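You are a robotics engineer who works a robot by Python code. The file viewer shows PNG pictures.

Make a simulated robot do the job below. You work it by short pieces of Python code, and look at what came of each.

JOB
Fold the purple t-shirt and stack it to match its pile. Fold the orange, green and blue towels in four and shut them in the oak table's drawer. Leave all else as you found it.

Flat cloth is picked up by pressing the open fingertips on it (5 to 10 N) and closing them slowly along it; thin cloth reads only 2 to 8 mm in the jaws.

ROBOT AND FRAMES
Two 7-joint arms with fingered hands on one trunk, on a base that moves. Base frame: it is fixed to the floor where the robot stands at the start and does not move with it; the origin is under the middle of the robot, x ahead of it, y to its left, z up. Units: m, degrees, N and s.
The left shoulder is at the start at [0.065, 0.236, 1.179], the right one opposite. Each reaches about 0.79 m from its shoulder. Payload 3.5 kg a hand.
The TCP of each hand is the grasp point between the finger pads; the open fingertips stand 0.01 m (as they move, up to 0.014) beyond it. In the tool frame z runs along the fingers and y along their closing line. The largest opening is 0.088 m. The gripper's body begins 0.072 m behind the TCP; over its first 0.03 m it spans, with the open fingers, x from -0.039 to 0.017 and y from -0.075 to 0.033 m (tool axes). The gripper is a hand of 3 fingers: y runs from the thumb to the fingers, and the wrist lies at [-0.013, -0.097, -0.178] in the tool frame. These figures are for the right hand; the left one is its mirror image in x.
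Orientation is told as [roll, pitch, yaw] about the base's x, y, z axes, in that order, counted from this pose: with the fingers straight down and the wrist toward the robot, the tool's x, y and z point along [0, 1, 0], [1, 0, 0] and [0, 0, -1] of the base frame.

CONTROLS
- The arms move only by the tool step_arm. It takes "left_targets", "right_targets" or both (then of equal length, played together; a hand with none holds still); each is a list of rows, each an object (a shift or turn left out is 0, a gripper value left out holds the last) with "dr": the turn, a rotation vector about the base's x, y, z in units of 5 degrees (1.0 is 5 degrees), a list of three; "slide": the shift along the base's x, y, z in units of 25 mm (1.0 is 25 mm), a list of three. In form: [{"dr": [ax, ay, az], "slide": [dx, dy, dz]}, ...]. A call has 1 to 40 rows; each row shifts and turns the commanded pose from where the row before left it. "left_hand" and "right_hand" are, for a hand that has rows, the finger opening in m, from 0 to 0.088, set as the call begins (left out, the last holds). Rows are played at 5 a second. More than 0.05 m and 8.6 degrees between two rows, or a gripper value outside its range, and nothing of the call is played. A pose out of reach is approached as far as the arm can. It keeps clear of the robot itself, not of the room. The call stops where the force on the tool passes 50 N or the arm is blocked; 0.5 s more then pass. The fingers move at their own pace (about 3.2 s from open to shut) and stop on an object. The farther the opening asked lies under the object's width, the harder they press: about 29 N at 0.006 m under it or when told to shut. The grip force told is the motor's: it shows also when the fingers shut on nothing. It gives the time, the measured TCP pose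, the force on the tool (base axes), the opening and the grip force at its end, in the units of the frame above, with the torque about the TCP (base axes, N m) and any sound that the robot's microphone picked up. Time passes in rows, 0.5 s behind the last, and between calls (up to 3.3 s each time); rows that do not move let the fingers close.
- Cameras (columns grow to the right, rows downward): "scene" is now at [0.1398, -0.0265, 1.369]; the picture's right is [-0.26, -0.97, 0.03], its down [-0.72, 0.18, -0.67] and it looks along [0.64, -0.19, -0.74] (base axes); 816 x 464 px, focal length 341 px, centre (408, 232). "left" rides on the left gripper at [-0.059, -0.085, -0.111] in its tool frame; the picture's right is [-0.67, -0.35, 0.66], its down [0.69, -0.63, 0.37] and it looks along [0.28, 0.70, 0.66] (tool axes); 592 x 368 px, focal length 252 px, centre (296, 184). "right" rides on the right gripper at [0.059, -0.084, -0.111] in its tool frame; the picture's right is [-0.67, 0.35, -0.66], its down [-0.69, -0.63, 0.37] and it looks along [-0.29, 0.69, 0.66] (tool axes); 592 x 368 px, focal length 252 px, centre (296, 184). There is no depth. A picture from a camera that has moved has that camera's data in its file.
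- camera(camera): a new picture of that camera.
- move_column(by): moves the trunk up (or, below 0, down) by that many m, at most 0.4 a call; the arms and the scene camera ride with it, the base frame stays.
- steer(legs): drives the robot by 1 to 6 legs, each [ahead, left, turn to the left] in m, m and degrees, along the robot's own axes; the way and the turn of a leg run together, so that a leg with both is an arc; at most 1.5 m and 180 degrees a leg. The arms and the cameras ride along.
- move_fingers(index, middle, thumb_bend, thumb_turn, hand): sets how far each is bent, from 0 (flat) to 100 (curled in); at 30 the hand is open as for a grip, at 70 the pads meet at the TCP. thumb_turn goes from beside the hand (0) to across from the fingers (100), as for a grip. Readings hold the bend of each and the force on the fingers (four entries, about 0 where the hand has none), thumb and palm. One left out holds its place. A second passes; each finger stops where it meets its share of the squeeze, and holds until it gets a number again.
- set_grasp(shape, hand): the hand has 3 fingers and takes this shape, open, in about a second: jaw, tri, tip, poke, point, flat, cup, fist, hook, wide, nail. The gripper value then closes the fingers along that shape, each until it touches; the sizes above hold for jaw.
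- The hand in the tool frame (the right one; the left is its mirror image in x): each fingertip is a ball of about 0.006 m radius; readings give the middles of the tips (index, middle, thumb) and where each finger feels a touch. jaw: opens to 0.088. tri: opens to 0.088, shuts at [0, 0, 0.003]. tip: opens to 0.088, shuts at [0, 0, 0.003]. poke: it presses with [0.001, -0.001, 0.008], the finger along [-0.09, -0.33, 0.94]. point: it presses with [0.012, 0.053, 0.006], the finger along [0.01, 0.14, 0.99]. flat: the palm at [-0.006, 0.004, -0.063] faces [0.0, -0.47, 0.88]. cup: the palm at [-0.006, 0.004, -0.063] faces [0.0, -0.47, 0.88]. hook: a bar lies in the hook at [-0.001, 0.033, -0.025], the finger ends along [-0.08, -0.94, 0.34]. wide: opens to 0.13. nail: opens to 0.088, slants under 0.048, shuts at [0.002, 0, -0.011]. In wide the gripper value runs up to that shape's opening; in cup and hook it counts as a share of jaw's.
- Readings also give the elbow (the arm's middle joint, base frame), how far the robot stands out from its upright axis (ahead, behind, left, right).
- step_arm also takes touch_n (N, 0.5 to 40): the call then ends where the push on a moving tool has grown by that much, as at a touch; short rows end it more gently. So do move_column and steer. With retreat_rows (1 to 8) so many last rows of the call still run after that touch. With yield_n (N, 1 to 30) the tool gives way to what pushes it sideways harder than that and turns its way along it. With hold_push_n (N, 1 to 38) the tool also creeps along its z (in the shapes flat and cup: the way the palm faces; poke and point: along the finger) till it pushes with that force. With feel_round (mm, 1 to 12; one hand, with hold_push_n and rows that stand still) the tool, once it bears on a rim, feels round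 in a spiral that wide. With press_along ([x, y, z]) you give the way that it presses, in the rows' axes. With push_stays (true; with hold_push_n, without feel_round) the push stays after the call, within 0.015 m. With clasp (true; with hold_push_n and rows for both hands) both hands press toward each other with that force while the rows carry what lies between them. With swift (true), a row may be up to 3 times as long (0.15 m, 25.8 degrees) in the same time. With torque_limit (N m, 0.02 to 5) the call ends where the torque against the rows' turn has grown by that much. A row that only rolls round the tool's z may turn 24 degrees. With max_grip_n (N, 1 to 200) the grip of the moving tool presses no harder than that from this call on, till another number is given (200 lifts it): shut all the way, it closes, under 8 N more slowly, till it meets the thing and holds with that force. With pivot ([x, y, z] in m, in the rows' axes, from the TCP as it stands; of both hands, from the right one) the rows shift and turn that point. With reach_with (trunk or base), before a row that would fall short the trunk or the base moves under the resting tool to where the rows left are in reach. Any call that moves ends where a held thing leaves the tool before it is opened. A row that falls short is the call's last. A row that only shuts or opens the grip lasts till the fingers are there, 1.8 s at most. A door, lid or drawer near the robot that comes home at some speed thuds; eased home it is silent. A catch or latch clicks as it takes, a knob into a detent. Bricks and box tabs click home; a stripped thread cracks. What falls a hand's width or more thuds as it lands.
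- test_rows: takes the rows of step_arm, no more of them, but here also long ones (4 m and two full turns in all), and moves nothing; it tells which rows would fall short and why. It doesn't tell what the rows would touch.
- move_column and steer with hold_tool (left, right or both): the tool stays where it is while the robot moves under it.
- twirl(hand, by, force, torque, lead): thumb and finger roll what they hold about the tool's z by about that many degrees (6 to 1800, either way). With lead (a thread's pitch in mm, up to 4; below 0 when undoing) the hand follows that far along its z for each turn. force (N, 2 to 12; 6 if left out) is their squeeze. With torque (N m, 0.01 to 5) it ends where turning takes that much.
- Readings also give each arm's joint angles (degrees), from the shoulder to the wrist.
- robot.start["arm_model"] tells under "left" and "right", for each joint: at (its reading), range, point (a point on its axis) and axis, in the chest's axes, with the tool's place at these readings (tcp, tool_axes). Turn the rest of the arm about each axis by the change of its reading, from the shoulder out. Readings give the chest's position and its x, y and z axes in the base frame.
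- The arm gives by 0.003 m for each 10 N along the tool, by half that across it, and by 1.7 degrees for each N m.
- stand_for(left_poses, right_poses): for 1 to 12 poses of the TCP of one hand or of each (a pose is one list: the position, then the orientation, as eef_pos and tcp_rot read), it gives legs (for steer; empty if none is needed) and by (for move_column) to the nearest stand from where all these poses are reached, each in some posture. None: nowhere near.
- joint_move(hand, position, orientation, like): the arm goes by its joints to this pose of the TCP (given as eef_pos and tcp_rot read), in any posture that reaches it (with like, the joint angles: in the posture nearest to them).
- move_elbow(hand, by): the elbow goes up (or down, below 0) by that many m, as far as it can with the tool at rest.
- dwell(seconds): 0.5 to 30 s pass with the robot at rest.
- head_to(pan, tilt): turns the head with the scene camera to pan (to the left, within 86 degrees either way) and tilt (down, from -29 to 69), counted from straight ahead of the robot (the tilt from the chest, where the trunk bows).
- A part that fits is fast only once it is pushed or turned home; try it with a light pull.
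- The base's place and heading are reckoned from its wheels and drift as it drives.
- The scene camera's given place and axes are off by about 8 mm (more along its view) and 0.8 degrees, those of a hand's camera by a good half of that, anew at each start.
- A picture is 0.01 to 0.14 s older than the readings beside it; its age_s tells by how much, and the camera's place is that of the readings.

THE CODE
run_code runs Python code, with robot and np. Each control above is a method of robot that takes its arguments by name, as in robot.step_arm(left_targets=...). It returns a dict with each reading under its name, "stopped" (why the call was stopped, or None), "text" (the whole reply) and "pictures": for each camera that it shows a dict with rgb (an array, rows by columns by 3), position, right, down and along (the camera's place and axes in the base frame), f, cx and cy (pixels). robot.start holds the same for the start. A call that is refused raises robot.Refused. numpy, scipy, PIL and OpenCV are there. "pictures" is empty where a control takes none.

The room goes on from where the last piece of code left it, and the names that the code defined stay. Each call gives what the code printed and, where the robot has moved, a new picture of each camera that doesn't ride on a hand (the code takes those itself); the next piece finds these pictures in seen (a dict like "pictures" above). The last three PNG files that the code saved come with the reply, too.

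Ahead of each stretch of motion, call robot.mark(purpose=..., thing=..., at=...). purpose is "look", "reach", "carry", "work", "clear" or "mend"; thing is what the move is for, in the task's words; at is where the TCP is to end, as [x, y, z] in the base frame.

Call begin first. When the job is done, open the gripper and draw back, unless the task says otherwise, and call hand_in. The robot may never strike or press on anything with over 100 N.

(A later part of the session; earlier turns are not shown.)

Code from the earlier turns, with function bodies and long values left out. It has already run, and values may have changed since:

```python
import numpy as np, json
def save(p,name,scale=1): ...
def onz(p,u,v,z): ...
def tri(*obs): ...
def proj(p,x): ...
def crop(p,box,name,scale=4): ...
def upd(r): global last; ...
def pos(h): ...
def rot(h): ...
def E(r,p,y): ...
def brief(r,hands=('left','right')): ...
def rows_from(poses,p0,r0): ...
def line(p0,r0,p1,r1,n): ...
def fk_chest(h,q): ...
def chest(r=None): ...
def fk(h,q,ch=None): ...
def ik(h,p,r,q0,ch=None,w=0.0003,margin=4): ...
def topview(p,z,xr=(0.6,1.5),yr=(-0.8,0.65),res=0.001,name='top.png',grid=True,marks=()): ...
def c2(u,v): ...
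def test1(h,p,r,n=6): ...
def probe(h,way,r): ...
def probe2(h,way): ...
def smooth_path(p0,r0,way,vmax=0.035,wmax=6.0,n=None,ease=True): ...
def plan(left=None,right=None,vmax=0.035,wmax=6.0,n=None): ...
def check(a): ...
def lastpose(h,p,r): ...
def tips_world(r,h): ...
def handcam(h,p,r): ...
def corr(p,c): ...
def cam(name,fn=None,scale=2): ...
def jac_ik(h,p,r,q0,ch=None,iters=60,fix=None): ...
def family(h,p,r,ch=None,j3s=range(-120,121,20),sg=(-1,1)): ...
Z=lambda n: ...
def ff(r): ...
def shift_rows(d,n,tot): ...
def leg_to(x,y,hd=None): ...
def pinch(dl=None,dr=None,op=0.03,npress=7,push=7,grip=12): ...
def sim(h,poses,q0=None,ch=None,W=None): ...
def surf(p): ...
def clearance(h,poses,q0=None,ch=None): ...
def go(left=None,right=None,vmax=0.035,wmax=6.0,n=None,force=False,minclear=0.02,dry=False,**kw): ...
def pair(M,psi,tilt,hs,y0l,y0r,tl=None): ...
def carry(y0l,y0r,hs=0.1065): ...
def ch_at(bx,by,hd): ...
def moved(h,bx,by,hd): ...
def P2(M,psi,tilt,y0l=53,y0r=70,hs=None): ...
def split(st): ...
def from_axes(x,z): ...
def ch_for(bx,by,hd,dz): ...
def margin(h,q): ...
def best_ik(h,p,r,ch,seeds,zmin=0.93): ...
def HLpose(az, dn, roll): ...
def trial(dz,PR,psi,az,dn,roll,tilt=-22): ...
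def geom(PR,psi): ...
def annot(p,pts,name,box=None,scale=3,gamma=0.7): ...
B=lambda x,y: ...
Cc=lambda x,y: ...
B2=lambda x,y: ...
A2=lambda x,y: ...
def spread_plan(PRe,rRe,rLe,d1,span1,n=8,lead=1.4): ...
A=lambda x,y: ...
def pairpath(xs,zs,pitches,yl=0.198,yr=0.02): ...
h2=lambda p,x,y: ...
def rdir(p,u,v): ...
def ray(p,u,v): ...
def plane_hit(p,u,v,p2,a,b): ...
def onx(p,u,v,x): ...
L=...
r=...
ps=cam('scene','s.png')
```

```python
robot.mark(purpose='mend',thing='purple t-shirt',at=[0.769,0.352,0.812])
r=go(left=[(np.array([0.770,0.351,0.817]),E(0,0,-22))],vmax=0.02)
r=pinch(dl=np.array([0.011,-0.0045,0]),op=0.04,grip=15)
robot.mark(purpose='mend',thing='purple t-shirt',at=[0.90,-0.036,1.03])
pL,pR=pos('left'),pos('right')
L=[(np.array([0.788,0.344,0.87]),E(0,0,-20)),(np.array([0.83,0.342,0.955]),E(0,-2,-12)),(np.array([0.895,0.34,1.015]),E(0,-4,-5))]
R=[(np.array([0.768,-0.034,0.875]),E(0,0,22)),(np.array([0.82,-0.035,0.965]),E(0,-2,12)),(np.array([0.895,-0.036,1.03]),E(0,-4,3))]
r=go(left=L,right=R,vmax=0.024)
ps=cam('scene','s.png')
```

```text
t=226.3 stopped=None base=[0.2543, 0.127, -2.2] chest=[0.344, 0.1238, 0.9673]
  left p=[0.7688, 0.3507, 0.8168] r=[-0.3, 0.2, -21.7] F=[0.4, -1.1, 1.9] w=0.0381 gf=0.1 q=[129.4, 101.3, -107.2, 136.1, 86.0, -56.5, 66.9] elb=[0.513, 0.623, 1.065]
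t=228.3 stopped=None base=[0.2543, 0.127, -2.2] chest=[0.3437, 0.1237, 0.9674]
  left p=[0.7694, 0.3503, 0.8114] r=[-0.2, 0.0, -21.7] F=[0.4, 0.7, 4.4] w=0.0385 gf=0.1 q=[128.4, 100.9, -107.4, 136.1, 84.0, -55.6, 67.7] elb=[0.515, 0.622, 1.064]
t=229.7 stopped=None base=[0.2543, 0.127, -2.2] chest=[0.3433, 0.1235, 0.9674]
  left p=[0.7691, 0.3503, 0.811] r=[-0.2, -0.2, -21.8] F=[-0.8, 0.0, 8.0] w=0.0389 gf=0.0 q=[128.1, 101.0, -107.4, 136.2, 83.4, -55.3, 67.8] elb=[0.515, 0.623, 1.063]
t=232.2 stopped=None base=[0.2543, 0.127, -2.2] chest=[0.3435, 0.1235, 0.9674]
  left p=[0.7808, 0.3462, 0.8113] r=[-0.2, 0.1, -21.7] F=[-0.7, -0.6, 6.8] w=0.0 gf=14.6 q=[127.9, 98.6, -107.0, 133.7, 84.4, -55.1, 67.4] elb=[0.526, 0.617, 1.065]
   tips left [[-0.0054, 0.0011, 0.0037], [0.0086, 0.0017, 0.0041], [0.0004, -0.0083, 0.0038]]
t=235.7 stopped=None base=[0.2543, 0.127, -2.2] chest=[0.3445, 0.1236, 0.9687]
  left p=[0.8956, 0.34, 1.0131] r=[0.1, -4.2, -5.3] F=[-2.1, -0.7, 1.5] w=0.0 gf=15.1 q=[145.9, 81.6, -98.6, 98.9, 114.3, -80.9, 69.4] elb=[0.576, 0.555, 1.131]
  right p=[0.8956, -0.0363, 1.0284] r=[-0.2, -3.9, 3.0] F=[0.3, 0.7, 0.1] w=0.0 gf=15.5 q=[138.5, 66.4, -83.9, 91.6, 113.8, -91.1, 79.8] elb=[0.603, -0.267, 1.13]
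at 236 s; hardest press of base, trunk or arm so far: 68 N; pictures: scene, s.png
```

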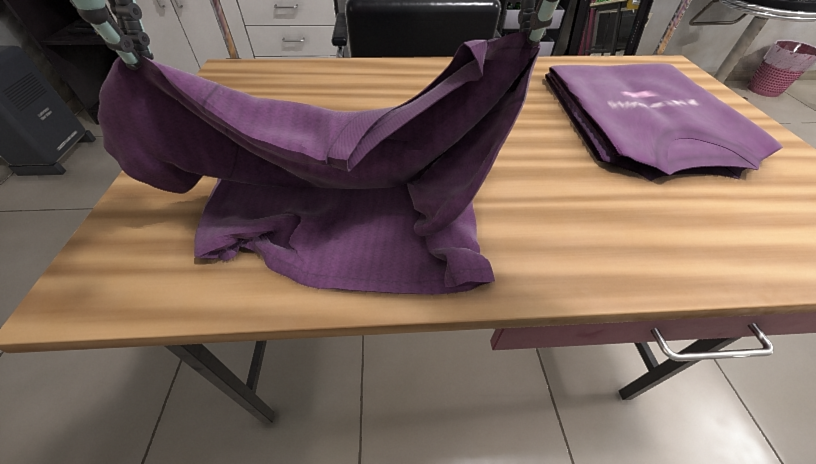

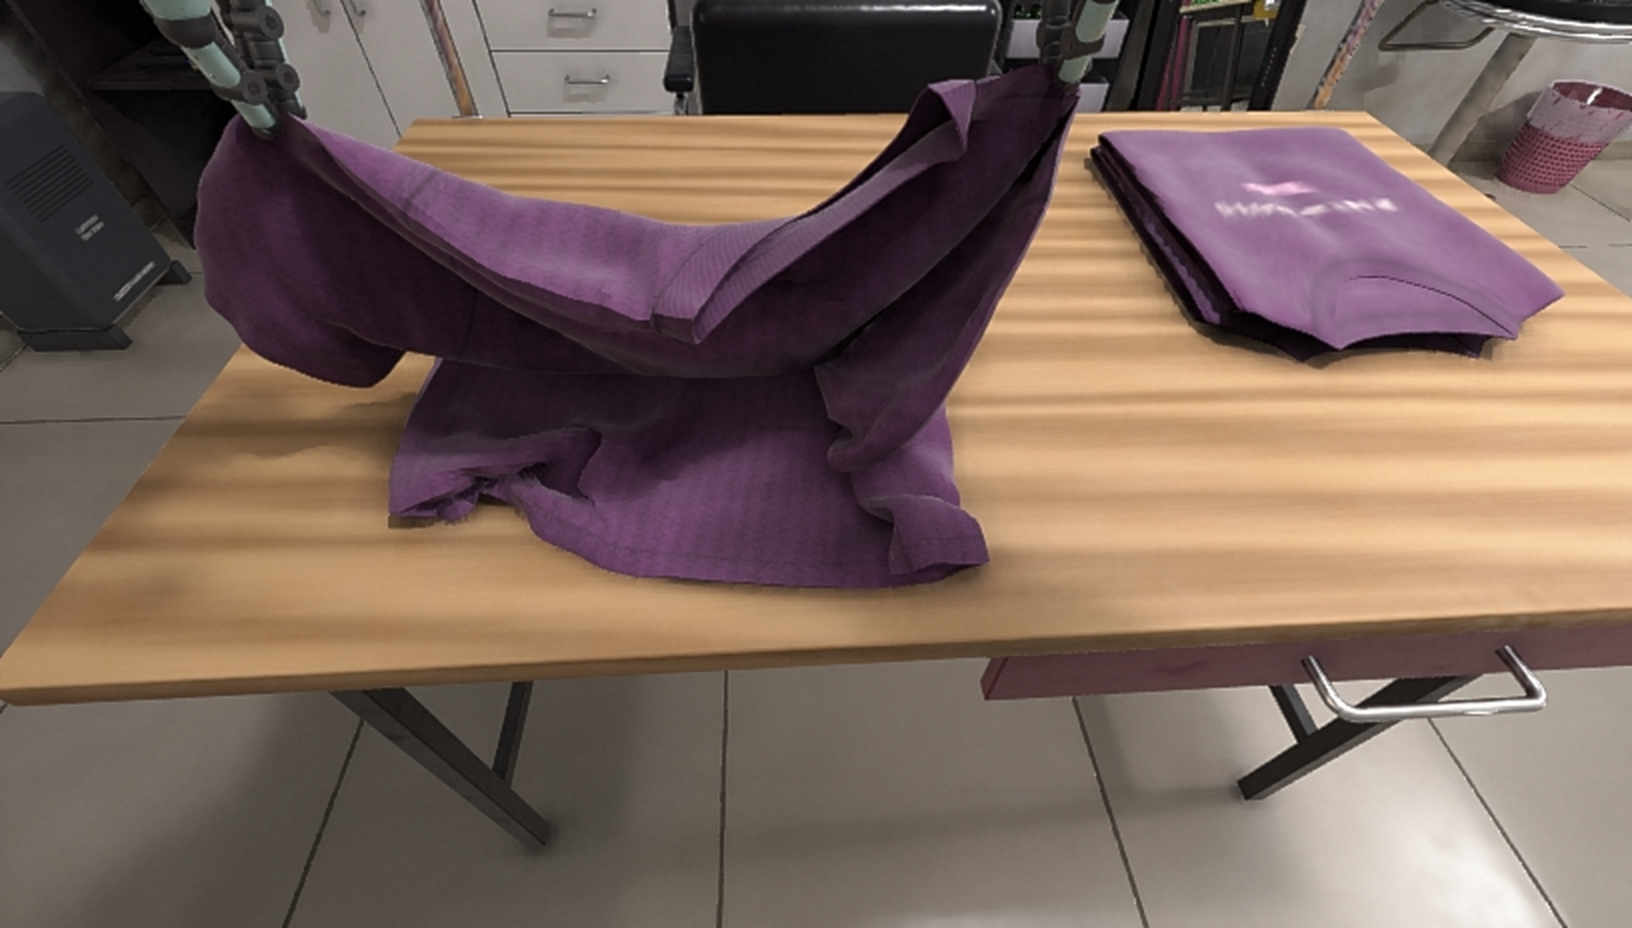

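```python
robot.mark(purpose='mend',thing='purple t-shirt',at=[1.36,-0.05,0.83])
r=go(left=[(np.array([0.915,0.325,1.035]),E(0,0,0))],right=[(np.array([0.915,-0.072,1.05]),E(0,0,-3))],n=3)
r=upd(robot.steer(legs=[leg_to(0.53,0.165)]));brief(r)
ps=cam('scene','s.png')
L=[(np.array([1.26,0.355,0.975]),E(0,2,8)),(np.array([1.325,0.35,0.89]),E(0,2,12)),(np.array([1.345,0.348,0.828]),E(0,0,15))]
R=[(np.array([1.27,-0.045,0.985]),E(0,0,-6)),(np.array([1.338,-0.05,0.895]),E(0,-2,-10)),(np.array([1.36,-0.052,0.828]),E(0,-3,-12))]
go(left=L,right=R,dry=True,vmax=0.024)
```

```text
t=237.7 stopped=None base=[0.2543, 0.127, -2.2] chest=[0.3449, 0.1234, 0.9686]
  left p=[0.9145, 0.3253, 1.0347] r=[0.0, 0.0, -0.1] F=[-1.5, 0.4, -1.0] w=0.0 gf=15.3 q=[147.8, 73.0, -99.5, 87.0, 121.5, -88.5, 72.4] elb=[0.598, 0.519, 1.148]
  right p=[0.9155, -0.0717, 1.0496] r=[0.3, 0.2, -2.8] F=[-0.6, -0.7, -0.4] w=0.0 gf=14.9 q=[139.9, 64.3, -84.9, 79.2, 120.4, -97.8, 76.7] elb=[0.607, -0.257, 1.135]
t=240.3 stopped=None base=[0.5272, 0.1581, -1.8] chest=[0.6159, 0.1622, 0.9685]
  left p=[1.1847, 0.3663, 1.0335] r=[0.0, 0.1, 0.1] F=[-1.2, -0.9, 0.1] w=0.0 gf=15.0 q=[147.8, 73.0, -99.5, 87.1, 121.5, -88.5, 72.4] elb=[0.867, 0.558, 1.148]
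  right p=[1.1875, -0.0306, 1.0486] r=[0.3, 0.3, -2.6] F=[-0.2, 0.1, 0.4] w=0.0 gf=14.9 q=[139.9, 64.2, -84.9, 79.1, 120.4, -97.8, 76.7] elb=[0.878, -0.217, 1.135]
clear left 0.152 (14, np.float64(1.0)) end q [ 121.   41. -104.   43.  108.  -66.   69.] elbow [0.98  0.435 1.029] maxerr 0.0002
clear right 0.132 (14, np.float64(0.0)) end q [115.  33. -87.  27.  99. -64.  53.] elbow [ 0.971 -0.094  0.996] maxerr 0.0001
rows 15 ok True
at 241 s; hardest press of base, trunk or arm so far: 68 N; pictures: scene, s.png
```

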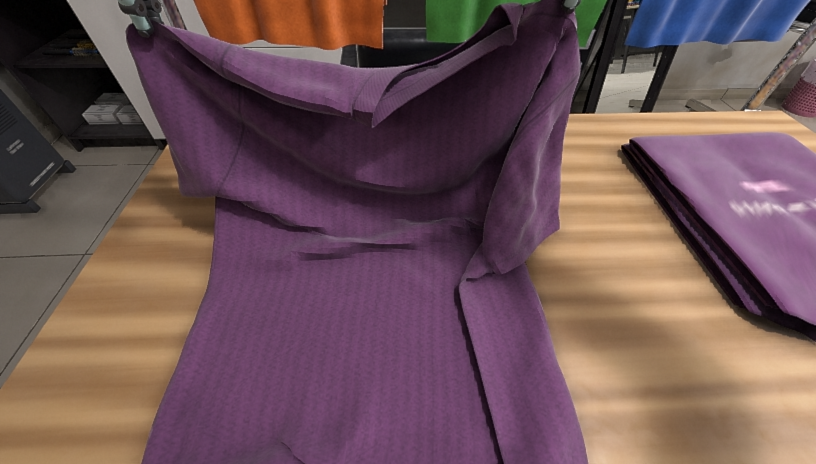

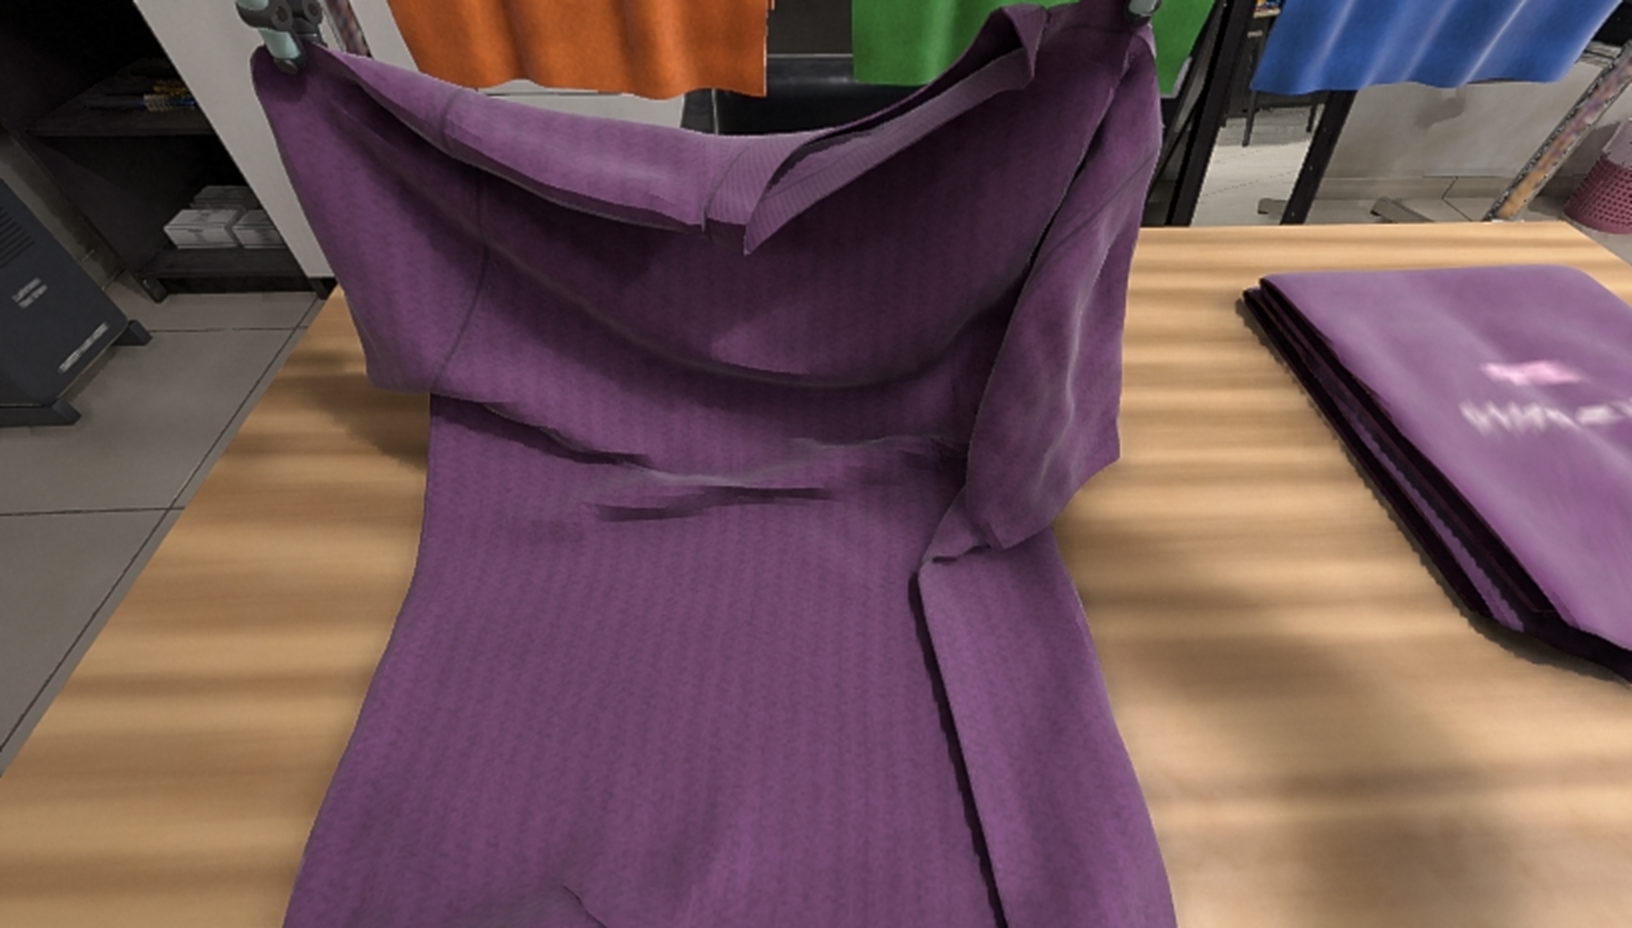

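```python
L=[(np.array([1.26,0.362,0.975]),E(0,8,8)),(np.array([1.322,0.358,0.89]),E(0,10,12)),(np.array([1.342,0.355,0.828]),E(0,6,15))]
R=[(np.array([1.27,-0.045,0.985]),E(0,6,-6)),(np.array([1.335,-0.052,0.895]),E(0,4,-10)),(np.array([1.358,-0.054,0.828]),E(0,-1,-12))]
if go(left=L,right=R,dry=True,vmax=0.024):
    robot.mark(purpose='mend',thing='purple t-shirt',at=[1.358,-0.054,0.828])
    r=go(left=L,right=R,vmax=0.024)
    ps=cam('scene','s.png');topview(ps,0.808,(0.85,1.48),(-0.2,0.52),0.0006,'top.png');
```

```text
clear left 0.153 (14, np.float64(0.0)) end q [ 120.   36. -103.   30.  119.  -72.   58.] elbow [0.984 0.412 1.017] maxerr 0.0002
clear right 0.123 (14, np.float64(0.0)) end q [116.  24. -87.   6. 108. -66.  39.] elbow [ 0.971 -0.045  0.987] maxerr 0.0007
right hand would fall short: row 12 (row 12: the arm is stretched; short by 0.018 m and 1.0 degrees; another posture of the arm reaches the last pose; with reach_with the robot looks for a place from which the rows are in reach)
left fingertips at the last pose, as now bent (base frame): [[1.344, 0.349, 0.825], [1.341, 0.363, 0.824], [1.333, 0.353, 0.825]]
right fingertips at the last pose, as now bent (base frame): [[1.361, -0.051, 0.825], [1.356, -0.065, 0.827], [1.35, -0.054, 0.825]]
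rows 15 ok False
at 242 s; hardest press of base, trunk or arm so far: 68 N; pictures: scene
```

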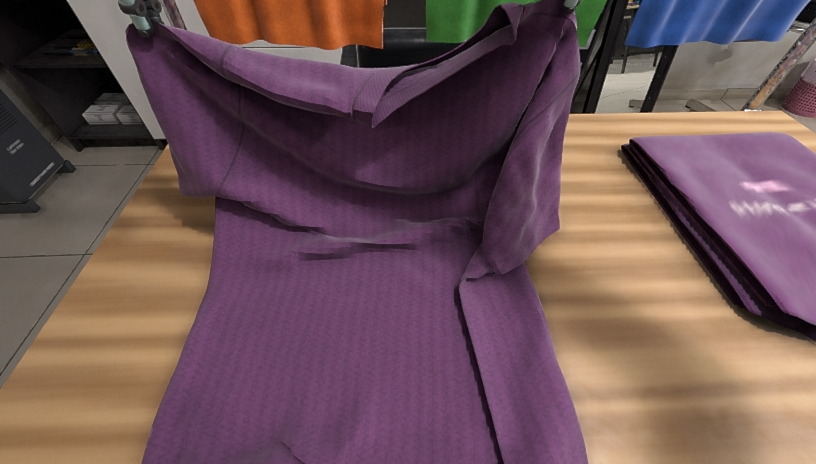

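```python
R=[(np.array([1.27,-0.045,0.985]),E(0,3,-6)),(np.array([1.335,-0.052,0.895]),E(0,-1,-8)),(np.array([1.357,-0.054,0.828]),E(0,-3,-8))]
robot.mark(purpose='mend',thing='purple t-shirt',at=[1.357,-0.054,0.828])
r=go(left=L,right=R,vmax=0.024)
ps=cam('scene','s.png');topview(ps,0.808,(0.85,1.48),(-0.2,0.52),0.0006,'top.png');
```

```text
t=246.1 stopped=None base=[0.527, 0.158, -1.8] chest=[0.6156, 0.1617, 0.9688]
  left p=[1.3406, 0.3544, 0.8286] r=[-0.1, 5.8, 15.0] F=[-1.3, 0.5, 0.4] w=0.0 gf=15.4 q=[120.5, 38.8, -103.3, 34.4, 118.0, -71.7, 60.7] elb=[0.977, 0.421, 1.026]
  right p=[1.3557, -0.0554, 0.8286] r=[-0.2, -3.2, -8.0] F=[-1.1, 1.8, -0.3] w=0.0 gf=14.4 q=[114.0, 37.6, -83.7, 34.6, 96.3, -64.5, 51.7] elb=[0.963, -0.121, 1.0]
at 246 s; hardest press of base, trunk or arm so far: 68 N; pictures: scene, s.png, top.png
```

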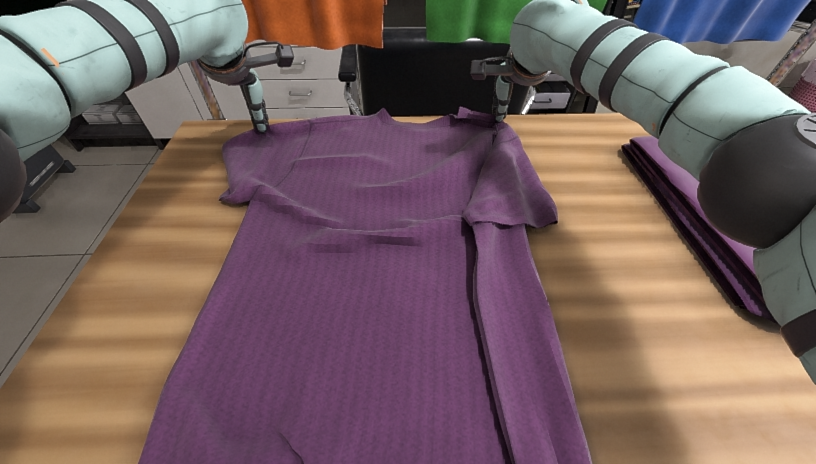

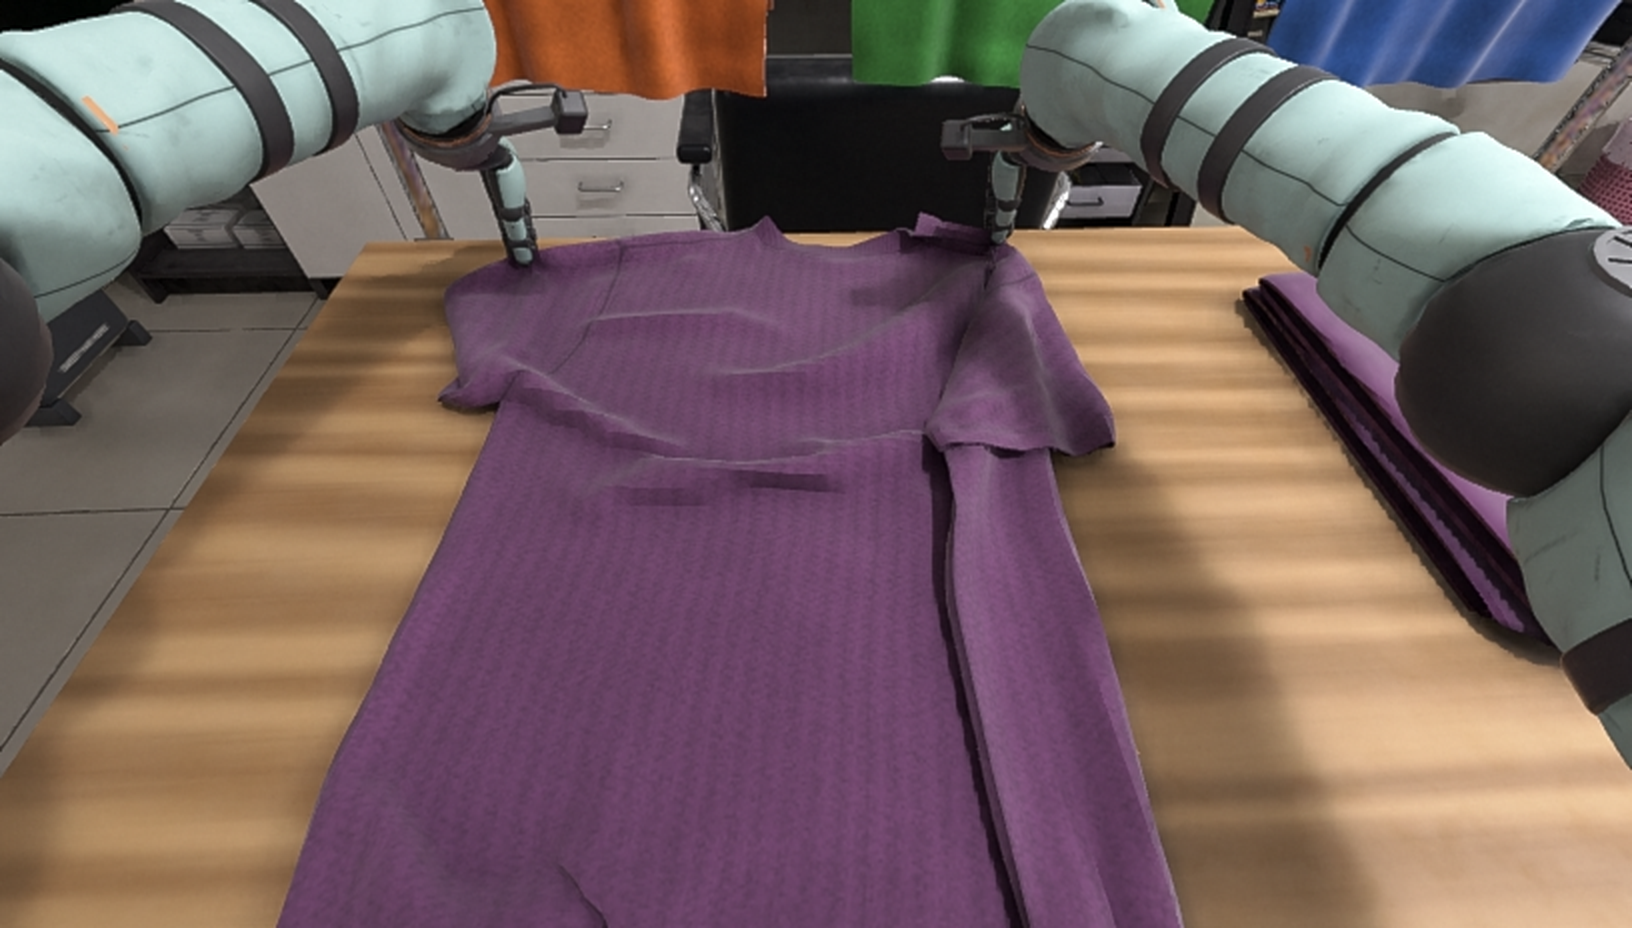

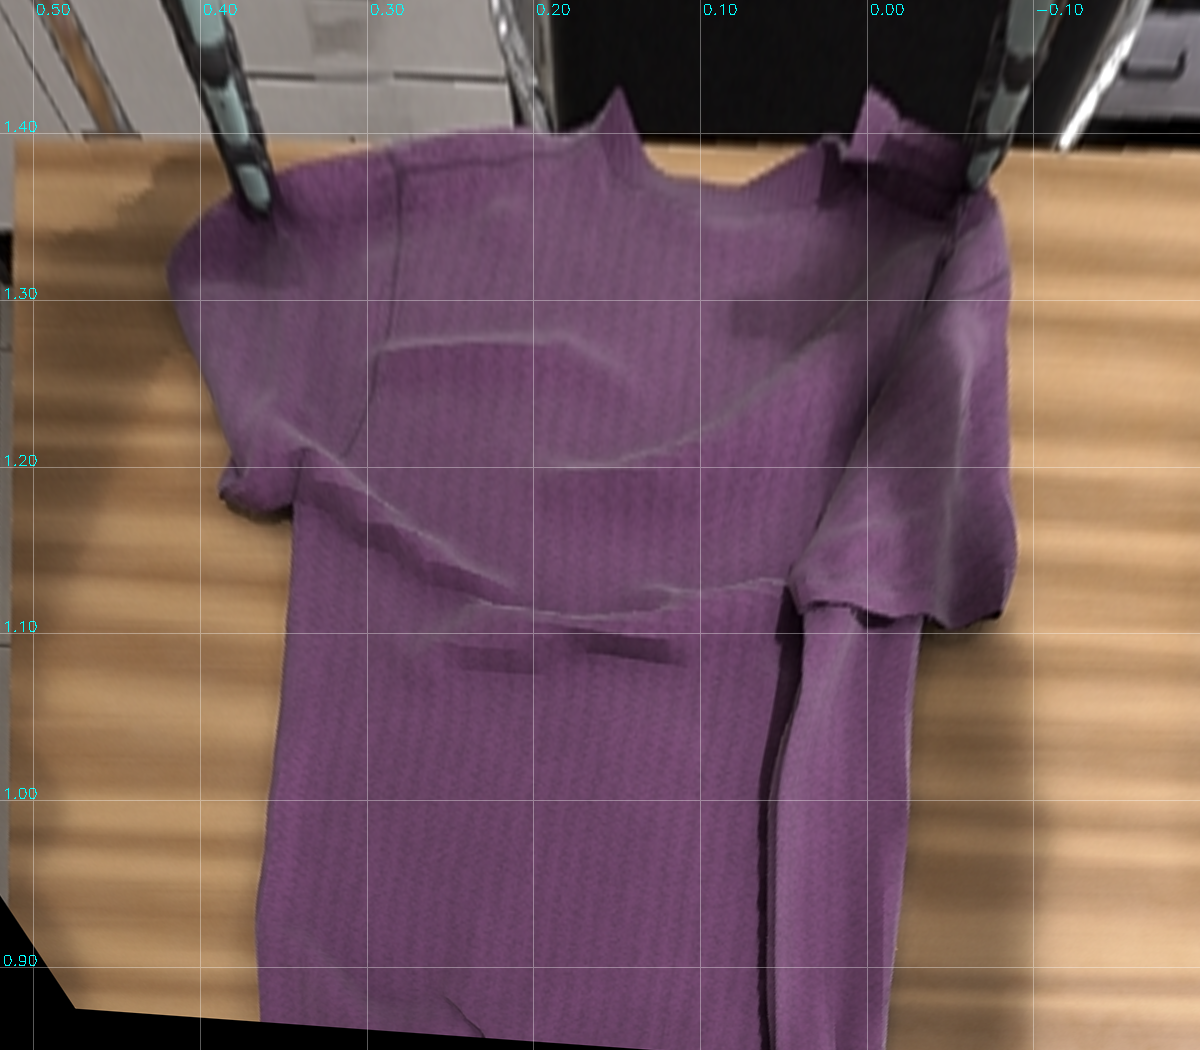

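```python
robot.mark(purpose='mend',thing='purple t-shirt',at=[1.272,0.402,0.86])
Lf=[(np.array([1.268,0.385,0.87]),E(0,0,-72)),(np.array([1.26,0.30,0.95]),E(-5,-5,-70)),(np.array([1.25,0.15,0.94]),E(0,-8,-66)),(np.array([1.24,0.063,0.83]),E(10,-10,-66))]
go(left=[(np.array([1.272,0.402,0.86]),E(0,0,-72))]+Lf,dry=True)
r=upd(robot.step_arm(left_targets=shift_rows(np.array([0.003,0.0,0.002]),4,5),left_hand=0.045));brief(r,['left'])
r=go(left=[(pos('left')+[0.002,0.002,0.04],E(0,3,8)),(np.array([1.31,0.385,0.885]),E(0,0,-30)),(np.array([1.272,0.402,0.862]),E(0,0,-72))],wmax=7.5)
ps=cam('scene');pl=cam('left','l.png');topview(ps,0.808,(1.05,1.48),(-0.15,0.52),0.0006,'top.png');
```

```text
clear left 0.129 (9, np.float64(0.0)) end q [117.  32. -84.  61. 112. -44.  -2.] elbow [0.986 0.389 1.004] maxerr 0.0017
left hand would fall short: row 12 (row 12: the arm is stretched; short by 0.005 m and 4.0 degrees; another posture of the arm reaches the last pose; with reach_with the robot looks for a place from which the rows are in reach)
left fingertips at the last pose, as now bent (base frame): [[1.237, 0.059, 0.827], [1.249, 0.064, 0.828], [1.238, 0.07, 0.825]]
rows 32 ok False
t=248.2 stopped=None base=[0.527, 0.158, -1.8] chest=[0.6159, 0.1618, 0.9687]
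  left p=[1.3442, 0.3552, 0.8309] r=[-0.1, 5.8, 15.0] F=[-0.1, -0.6, -2.1] w=0.0448 gf=0.1 q=[120.1, 37.3, -102.4, 30.9, 118.7, -72.5, 58.8] elb=[0.979, 0.414, 1.0229]
t=252.3 stopped=None base=[0.527, 0.158, -1.8] chest=[0.6159, 0.1623, 0.9685]
  left p=[1.2718, 0.4016, 0.8619] r=[0.0, 0.0, -71.7] F=[-1.6, -0.3, -0.6] w=0.0448 gf=0.0 q=[106.6, 51.0, -56.8, 32.1, 143.2, -102.5, -32.3] elb=[0.964, 0.497, 0.995]
at 252 s; hardest press of base, trunk or arm so far: 68 N; pictures: scene, l.png, top.png
```

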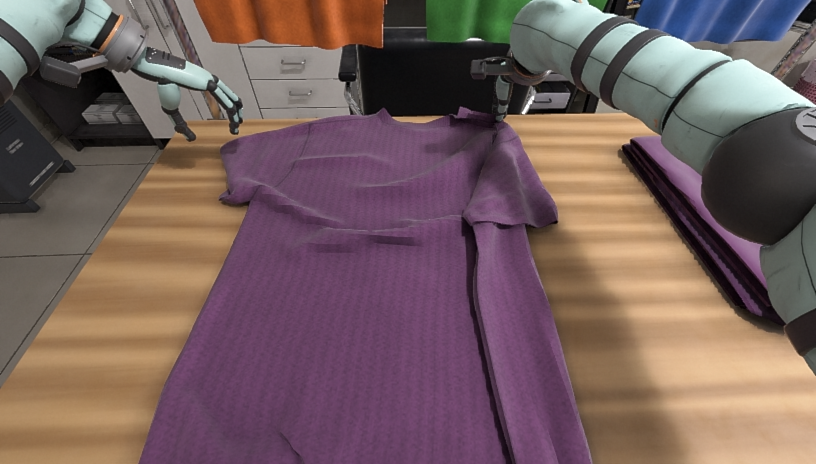

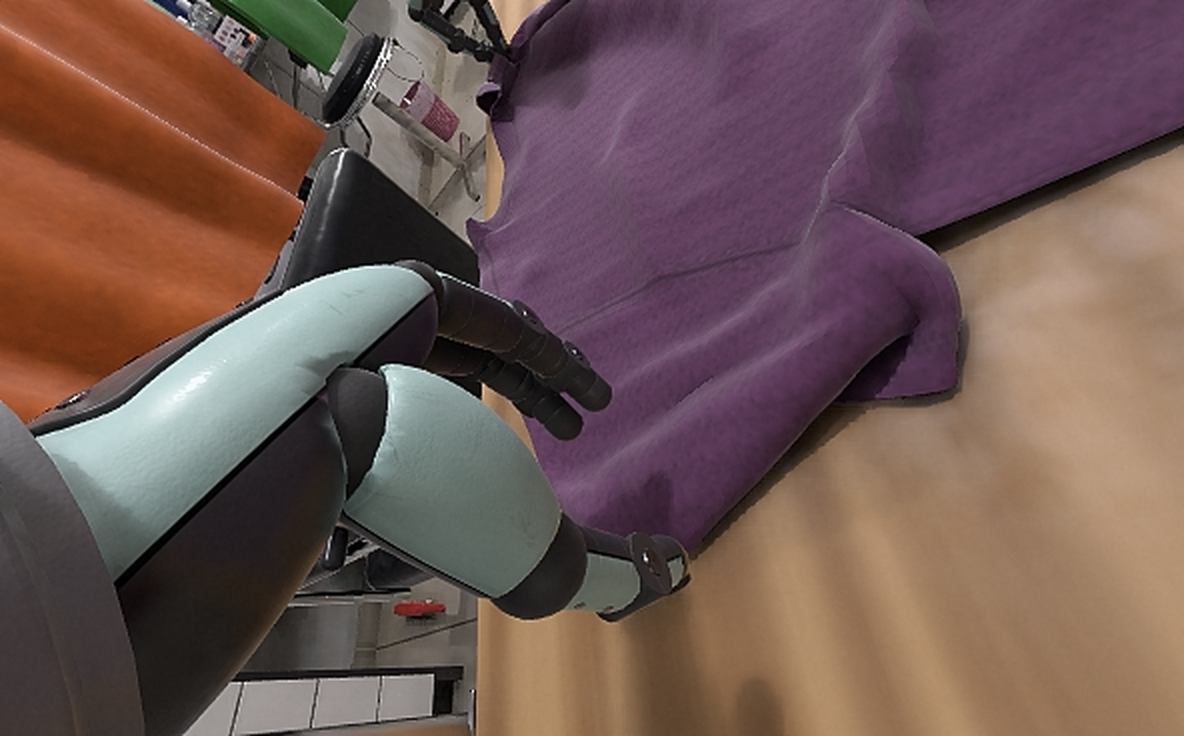

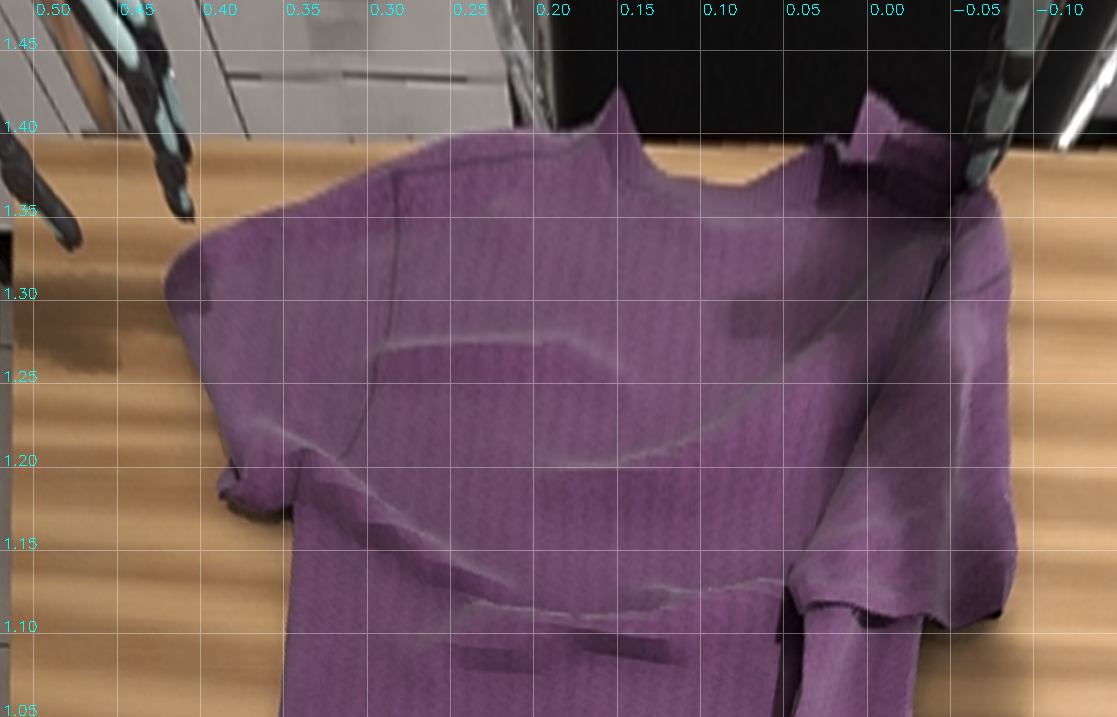

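```python
robot.mark(purpose='mend',thing='purple t-shirt',at=[1.131,-0.085,0.812])
r=upd(robot.step_arm(right_targets=shift_rows(np.array([0.002,0.0,0.002]),4,5),right_hand=0.04));brief(r,['right'])
R=[(pos('right')+[-0.002,-0.004,0.04],E(0,-4,-4)),(np.array([1.25,-0.085,0.90]),E(0,-2,30)),(np.array([1.14,-0.087,0.865]),E(0,0,66)),(np.array([1.131,-0.086,0.819]),E(0,0,70))]
L=[(np.array([1.277,0.404,0.845]),E(0,-2,-72)),(np.array([1.279,0.405,0.819]),E(0,-3,-72))]
r=go(left=L,right=R,wmax=7)
ps=cam('scene','s.png');pr=cam('right','r.png');pl=cam('left','l.png')
```

```text
t=254.3 stopped=None base=[0.527, 0.158, -1.8] chest=[0.6159, 0.1623, 0.9685]
  right p=[1.3575, -0.0543, 0.8305] r=[-0.2, -3.1, -8.0] F=[-0.1, 0.9, -0.6] w=0.0381 gf=0.1 q=[115.4, 36.9, -87.6, 32.9, 100.0, -63.2, 50.4] elb=[0.964, -0.1151, 1.004]
t=258.7 stopped=None base=[0.527, 0.158, -1.8] chest=[0.6149, 0.1618, 0.9697]
  left p=[1.279, 0.4054, 0.8181] r=[0.1, -2.7, -72.5] F=[-1.3, -0.1, 2.9] w=0.0448 gf=0.0 q=[102.5, 47.7, -54.2, 25.9, 142.5, -99.5, -41.1] elb=[0.968, 0.488, 0.973]
  right p=[1.1327, -0.086, 0.8194] r=[0.2, 0.1, 70.0] F=[0.3, 0.2, 0.8] w=0.0381 gf=0.1 q=[93.4, 77.6, -63.3, 90.0, 139.1, -74.1, -22.1] elb=[0.85, -0.311, 0.991]
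at 259 s; hardest press of base, trunk or arm so far: 68 N; pictures: scene, s.png, r.png, l.png
```

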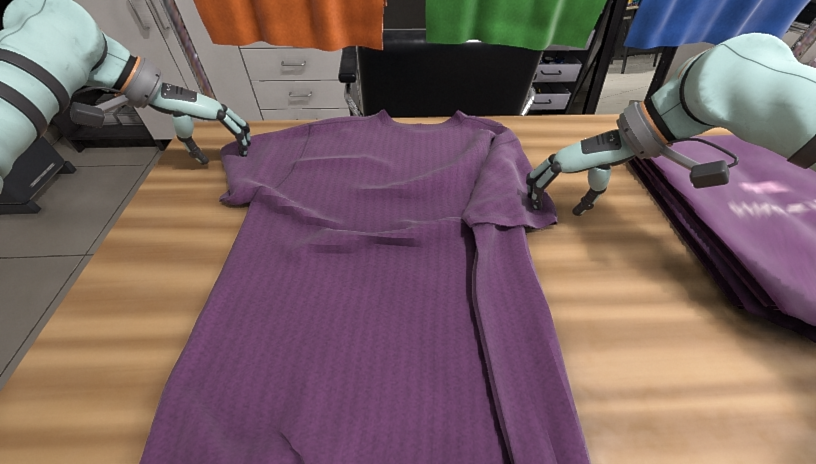

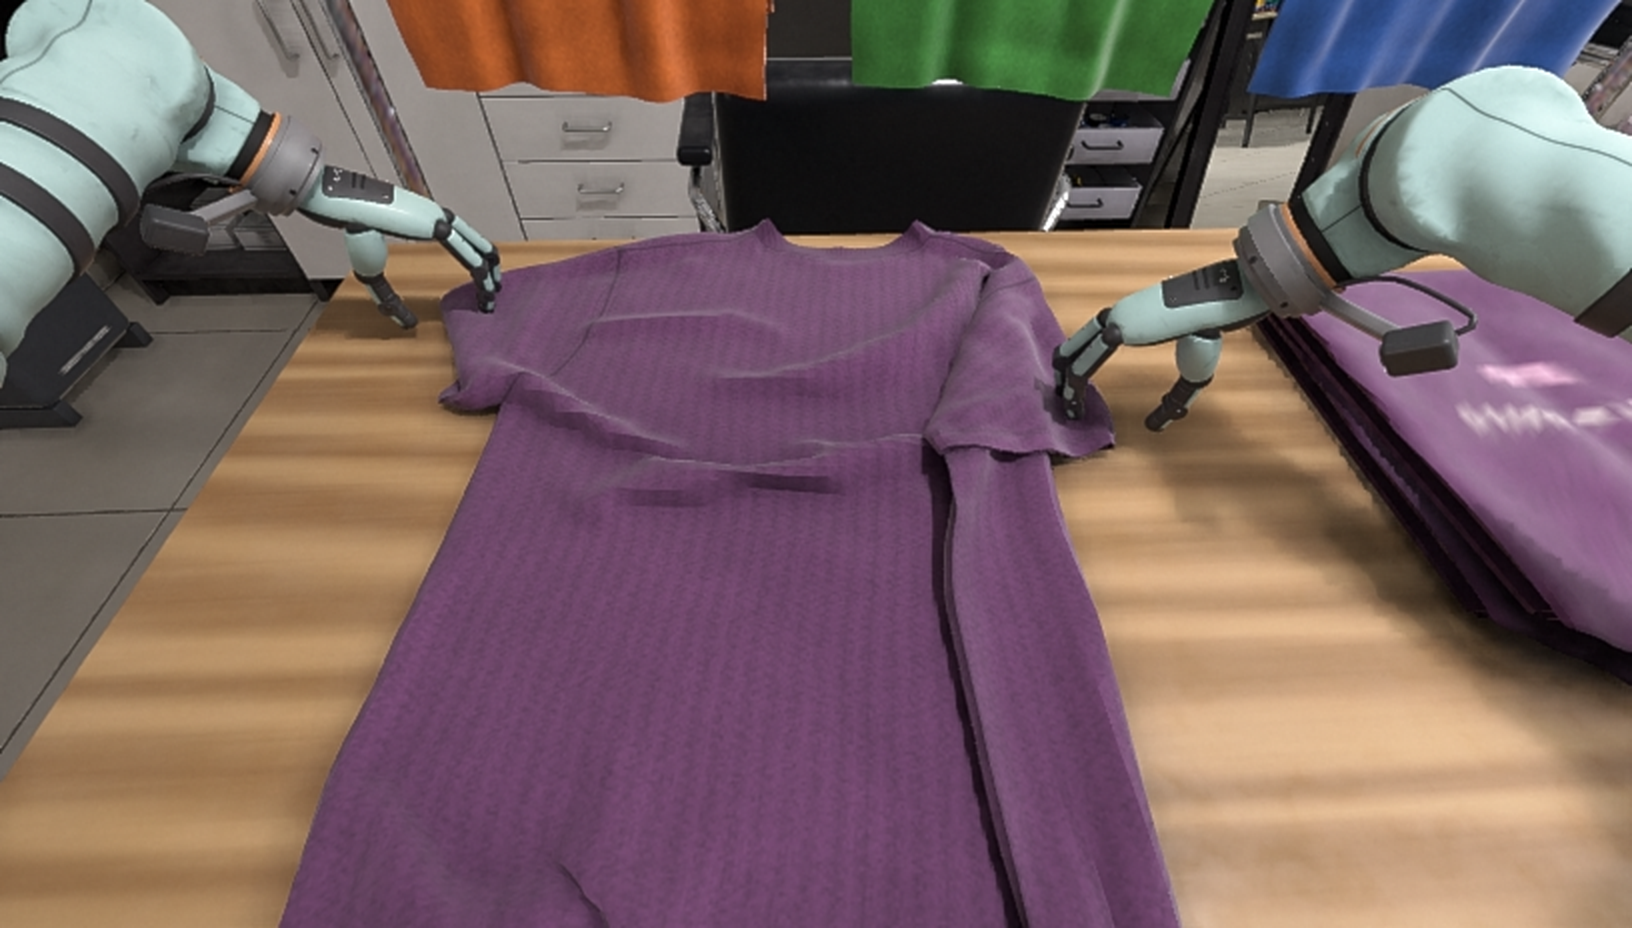

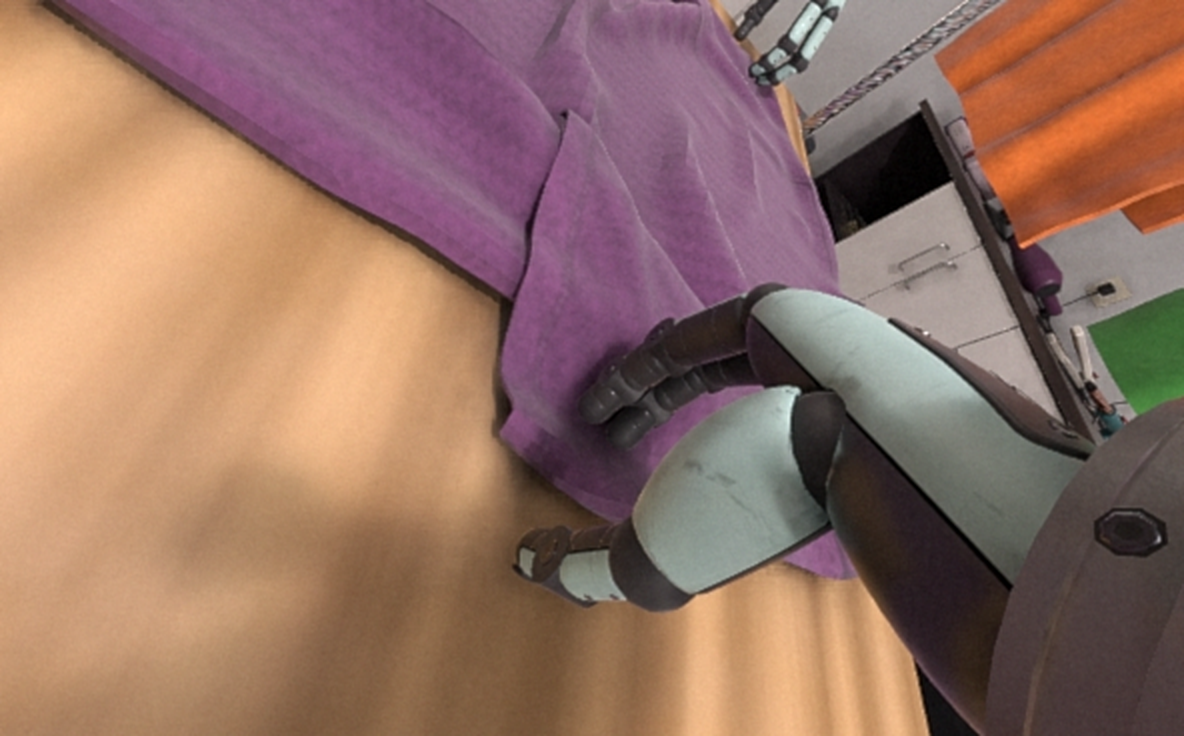

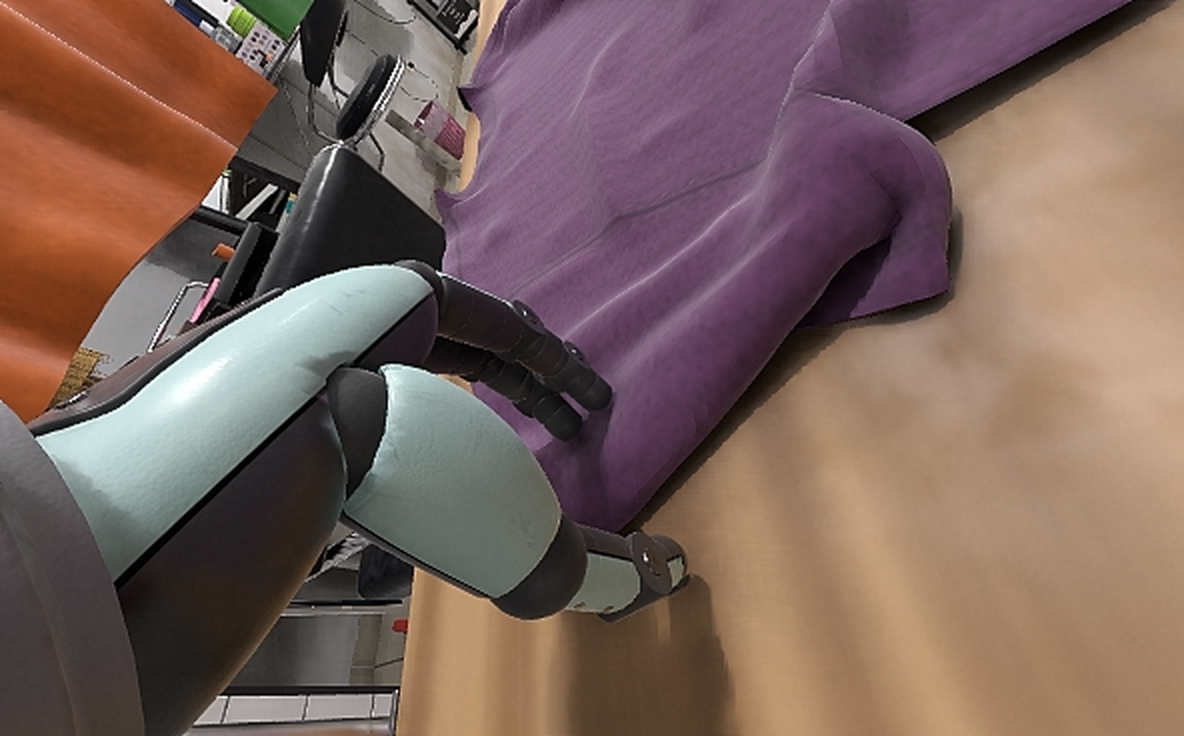

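```python
robot.mark(purpose='work',thing='purple t-shirt',at=[1.254,0.074,0.83])
r=pinch(dl=np.array([0.005,-0.016,0]),dr=np.array([0.005,0.014,0]),op=0.045,grip=15)
L=[(np.array([1.283,0.38,0.86]),E(-3,-5,-70)),(np.array([1.274,0.30,0.925]),E(-6,-8,-68)),(np.array([1.264,0.19,0.94]),E(-6,-8,-68)),(np.array([1.257,0.11,0.895]),E(-8,-8,-70)),(np.array([1.254,0.076,0.832]),E(-12,-8,-72))]
ok=go(left=L,dry=True,vmax=0.026)
if ok:
    r=go(left=L,vmax=0.026)
ps=cam('scene','s.png');topview(ps,0.81,(0.85,1.48),(-0.2,0.52),0.0006,'top.png');pr=cam('right','r.png')
```

```text
t=260.6 stopped=None base=[0.527, 0.158, -1.8] chest=[0.6146, 0.1616, 0.9697]
  left p=[1.279, 0.4045, 0.8131] r=[0.1, -2.7, -72.5] F=[-0.9, 0.1, 3.3] w=0.0448 gf=0.0 q=[101.9, 47.5, -54.0, 26.0, 142.2, -98.8, -41.6] elb=[0.968, 0.488, 0.97]
  right p=[1.1321, -0.0861, 0.8117] r=[0.1, 0.0, 70.0] F=[1.5, 0.5, 3.3] w=0.0385 gf=0.1 q=[92.4, 77.5, -63.2, 90.3, 138.4, -73.1, -22.8] elb=[0.85, -0.312, 0.987]
t=262.1 stopped=None base=[0.527, 0.158, -1.8] chest=[0.6132, 0.1616, 0.9699]
  left p=[1.2786, 0.4045, 0.8111] r=[0.2, -2.9, -72.5] F=[-1.6, 0.6, 5.7] w=0.0455 gf=0.1 q=[101.7, 47.1, -53.8, 25.2, 142.2, -98.7, -42.3] elb=[0.968, 0.487, 0.969]
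  right p=[1.1321, -0.086, 0.8112] r=[0.0, -0.2, 70.0] F=[2.4, 0.1, 7.2] w=0.0392 gf=0.2 q=[92.1, 77.3, -63.1, 90.1, 138.3, -72.8, -23.2] elb=[0.85, -0.312, 0.986]
t=264.8 stopped=None base=[0.527, 0.158, -1.8] chest=[0.613, 0.1615, 0.9698]
  left p=[1.2833, 0.3885, 0.8123] r=[0.2, -2.8, -72.5] F=[-3.8, -0.9, 5.6] w=0.0 gf=15.1 q=[103.6, 43.9, -53.9, 21.2, 141.2, -98.8, -42.7] elb=[0.973, 0.469, 0.972]
  right p=[1.136, -0.0729, 0.8115] r=[0.1, 0.0, 70.1] F=[-0.2, -1.0, 5.5] w=0.0 gf=15.3 q=[93.2, 75.3, -63.6, 89.6, 136.9, -72.8, -21.3] elb=[0.859, -0.305, 0.985]
   tips left [[-0.0047, 0.0027, 0.0035], [0.0087, 0.003, 0.0021], [-0.0001, -0.0098, 0.0041]]
   tips right [[0.0052, 0.0029, 0.004], [-0.0087, 0.0013, 0.0031], [-0.001, -0.0052, 0.0043]]
clear left 0.117 (19, np.float64(0.0)) end q [115.  12. -60.   9. 142. -82. -29.] elbow [0.968 0.294 0.981] maxerr 0.0125
left hand would fall short: row 16, 17, 18, 19 (row 16: the arm is stretched; short by 0.01 m and 1.0 degrees; the last pose is in reach with the trunk moved by -0.05 m; with reach_with the robot looks for a place from which the rows are in reach)
left fingertips at the last pose, as now bent (base frame): [[1.25, 0.072, 0.827], [1.264, 0.076, 0.826], [1.251, 0.085, 0.824]]
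rows 20 ok False
at 265 s; hardest press of base, trunk or arm so far: 68 N; pictures: scene, s.png, top.png, r.png
```

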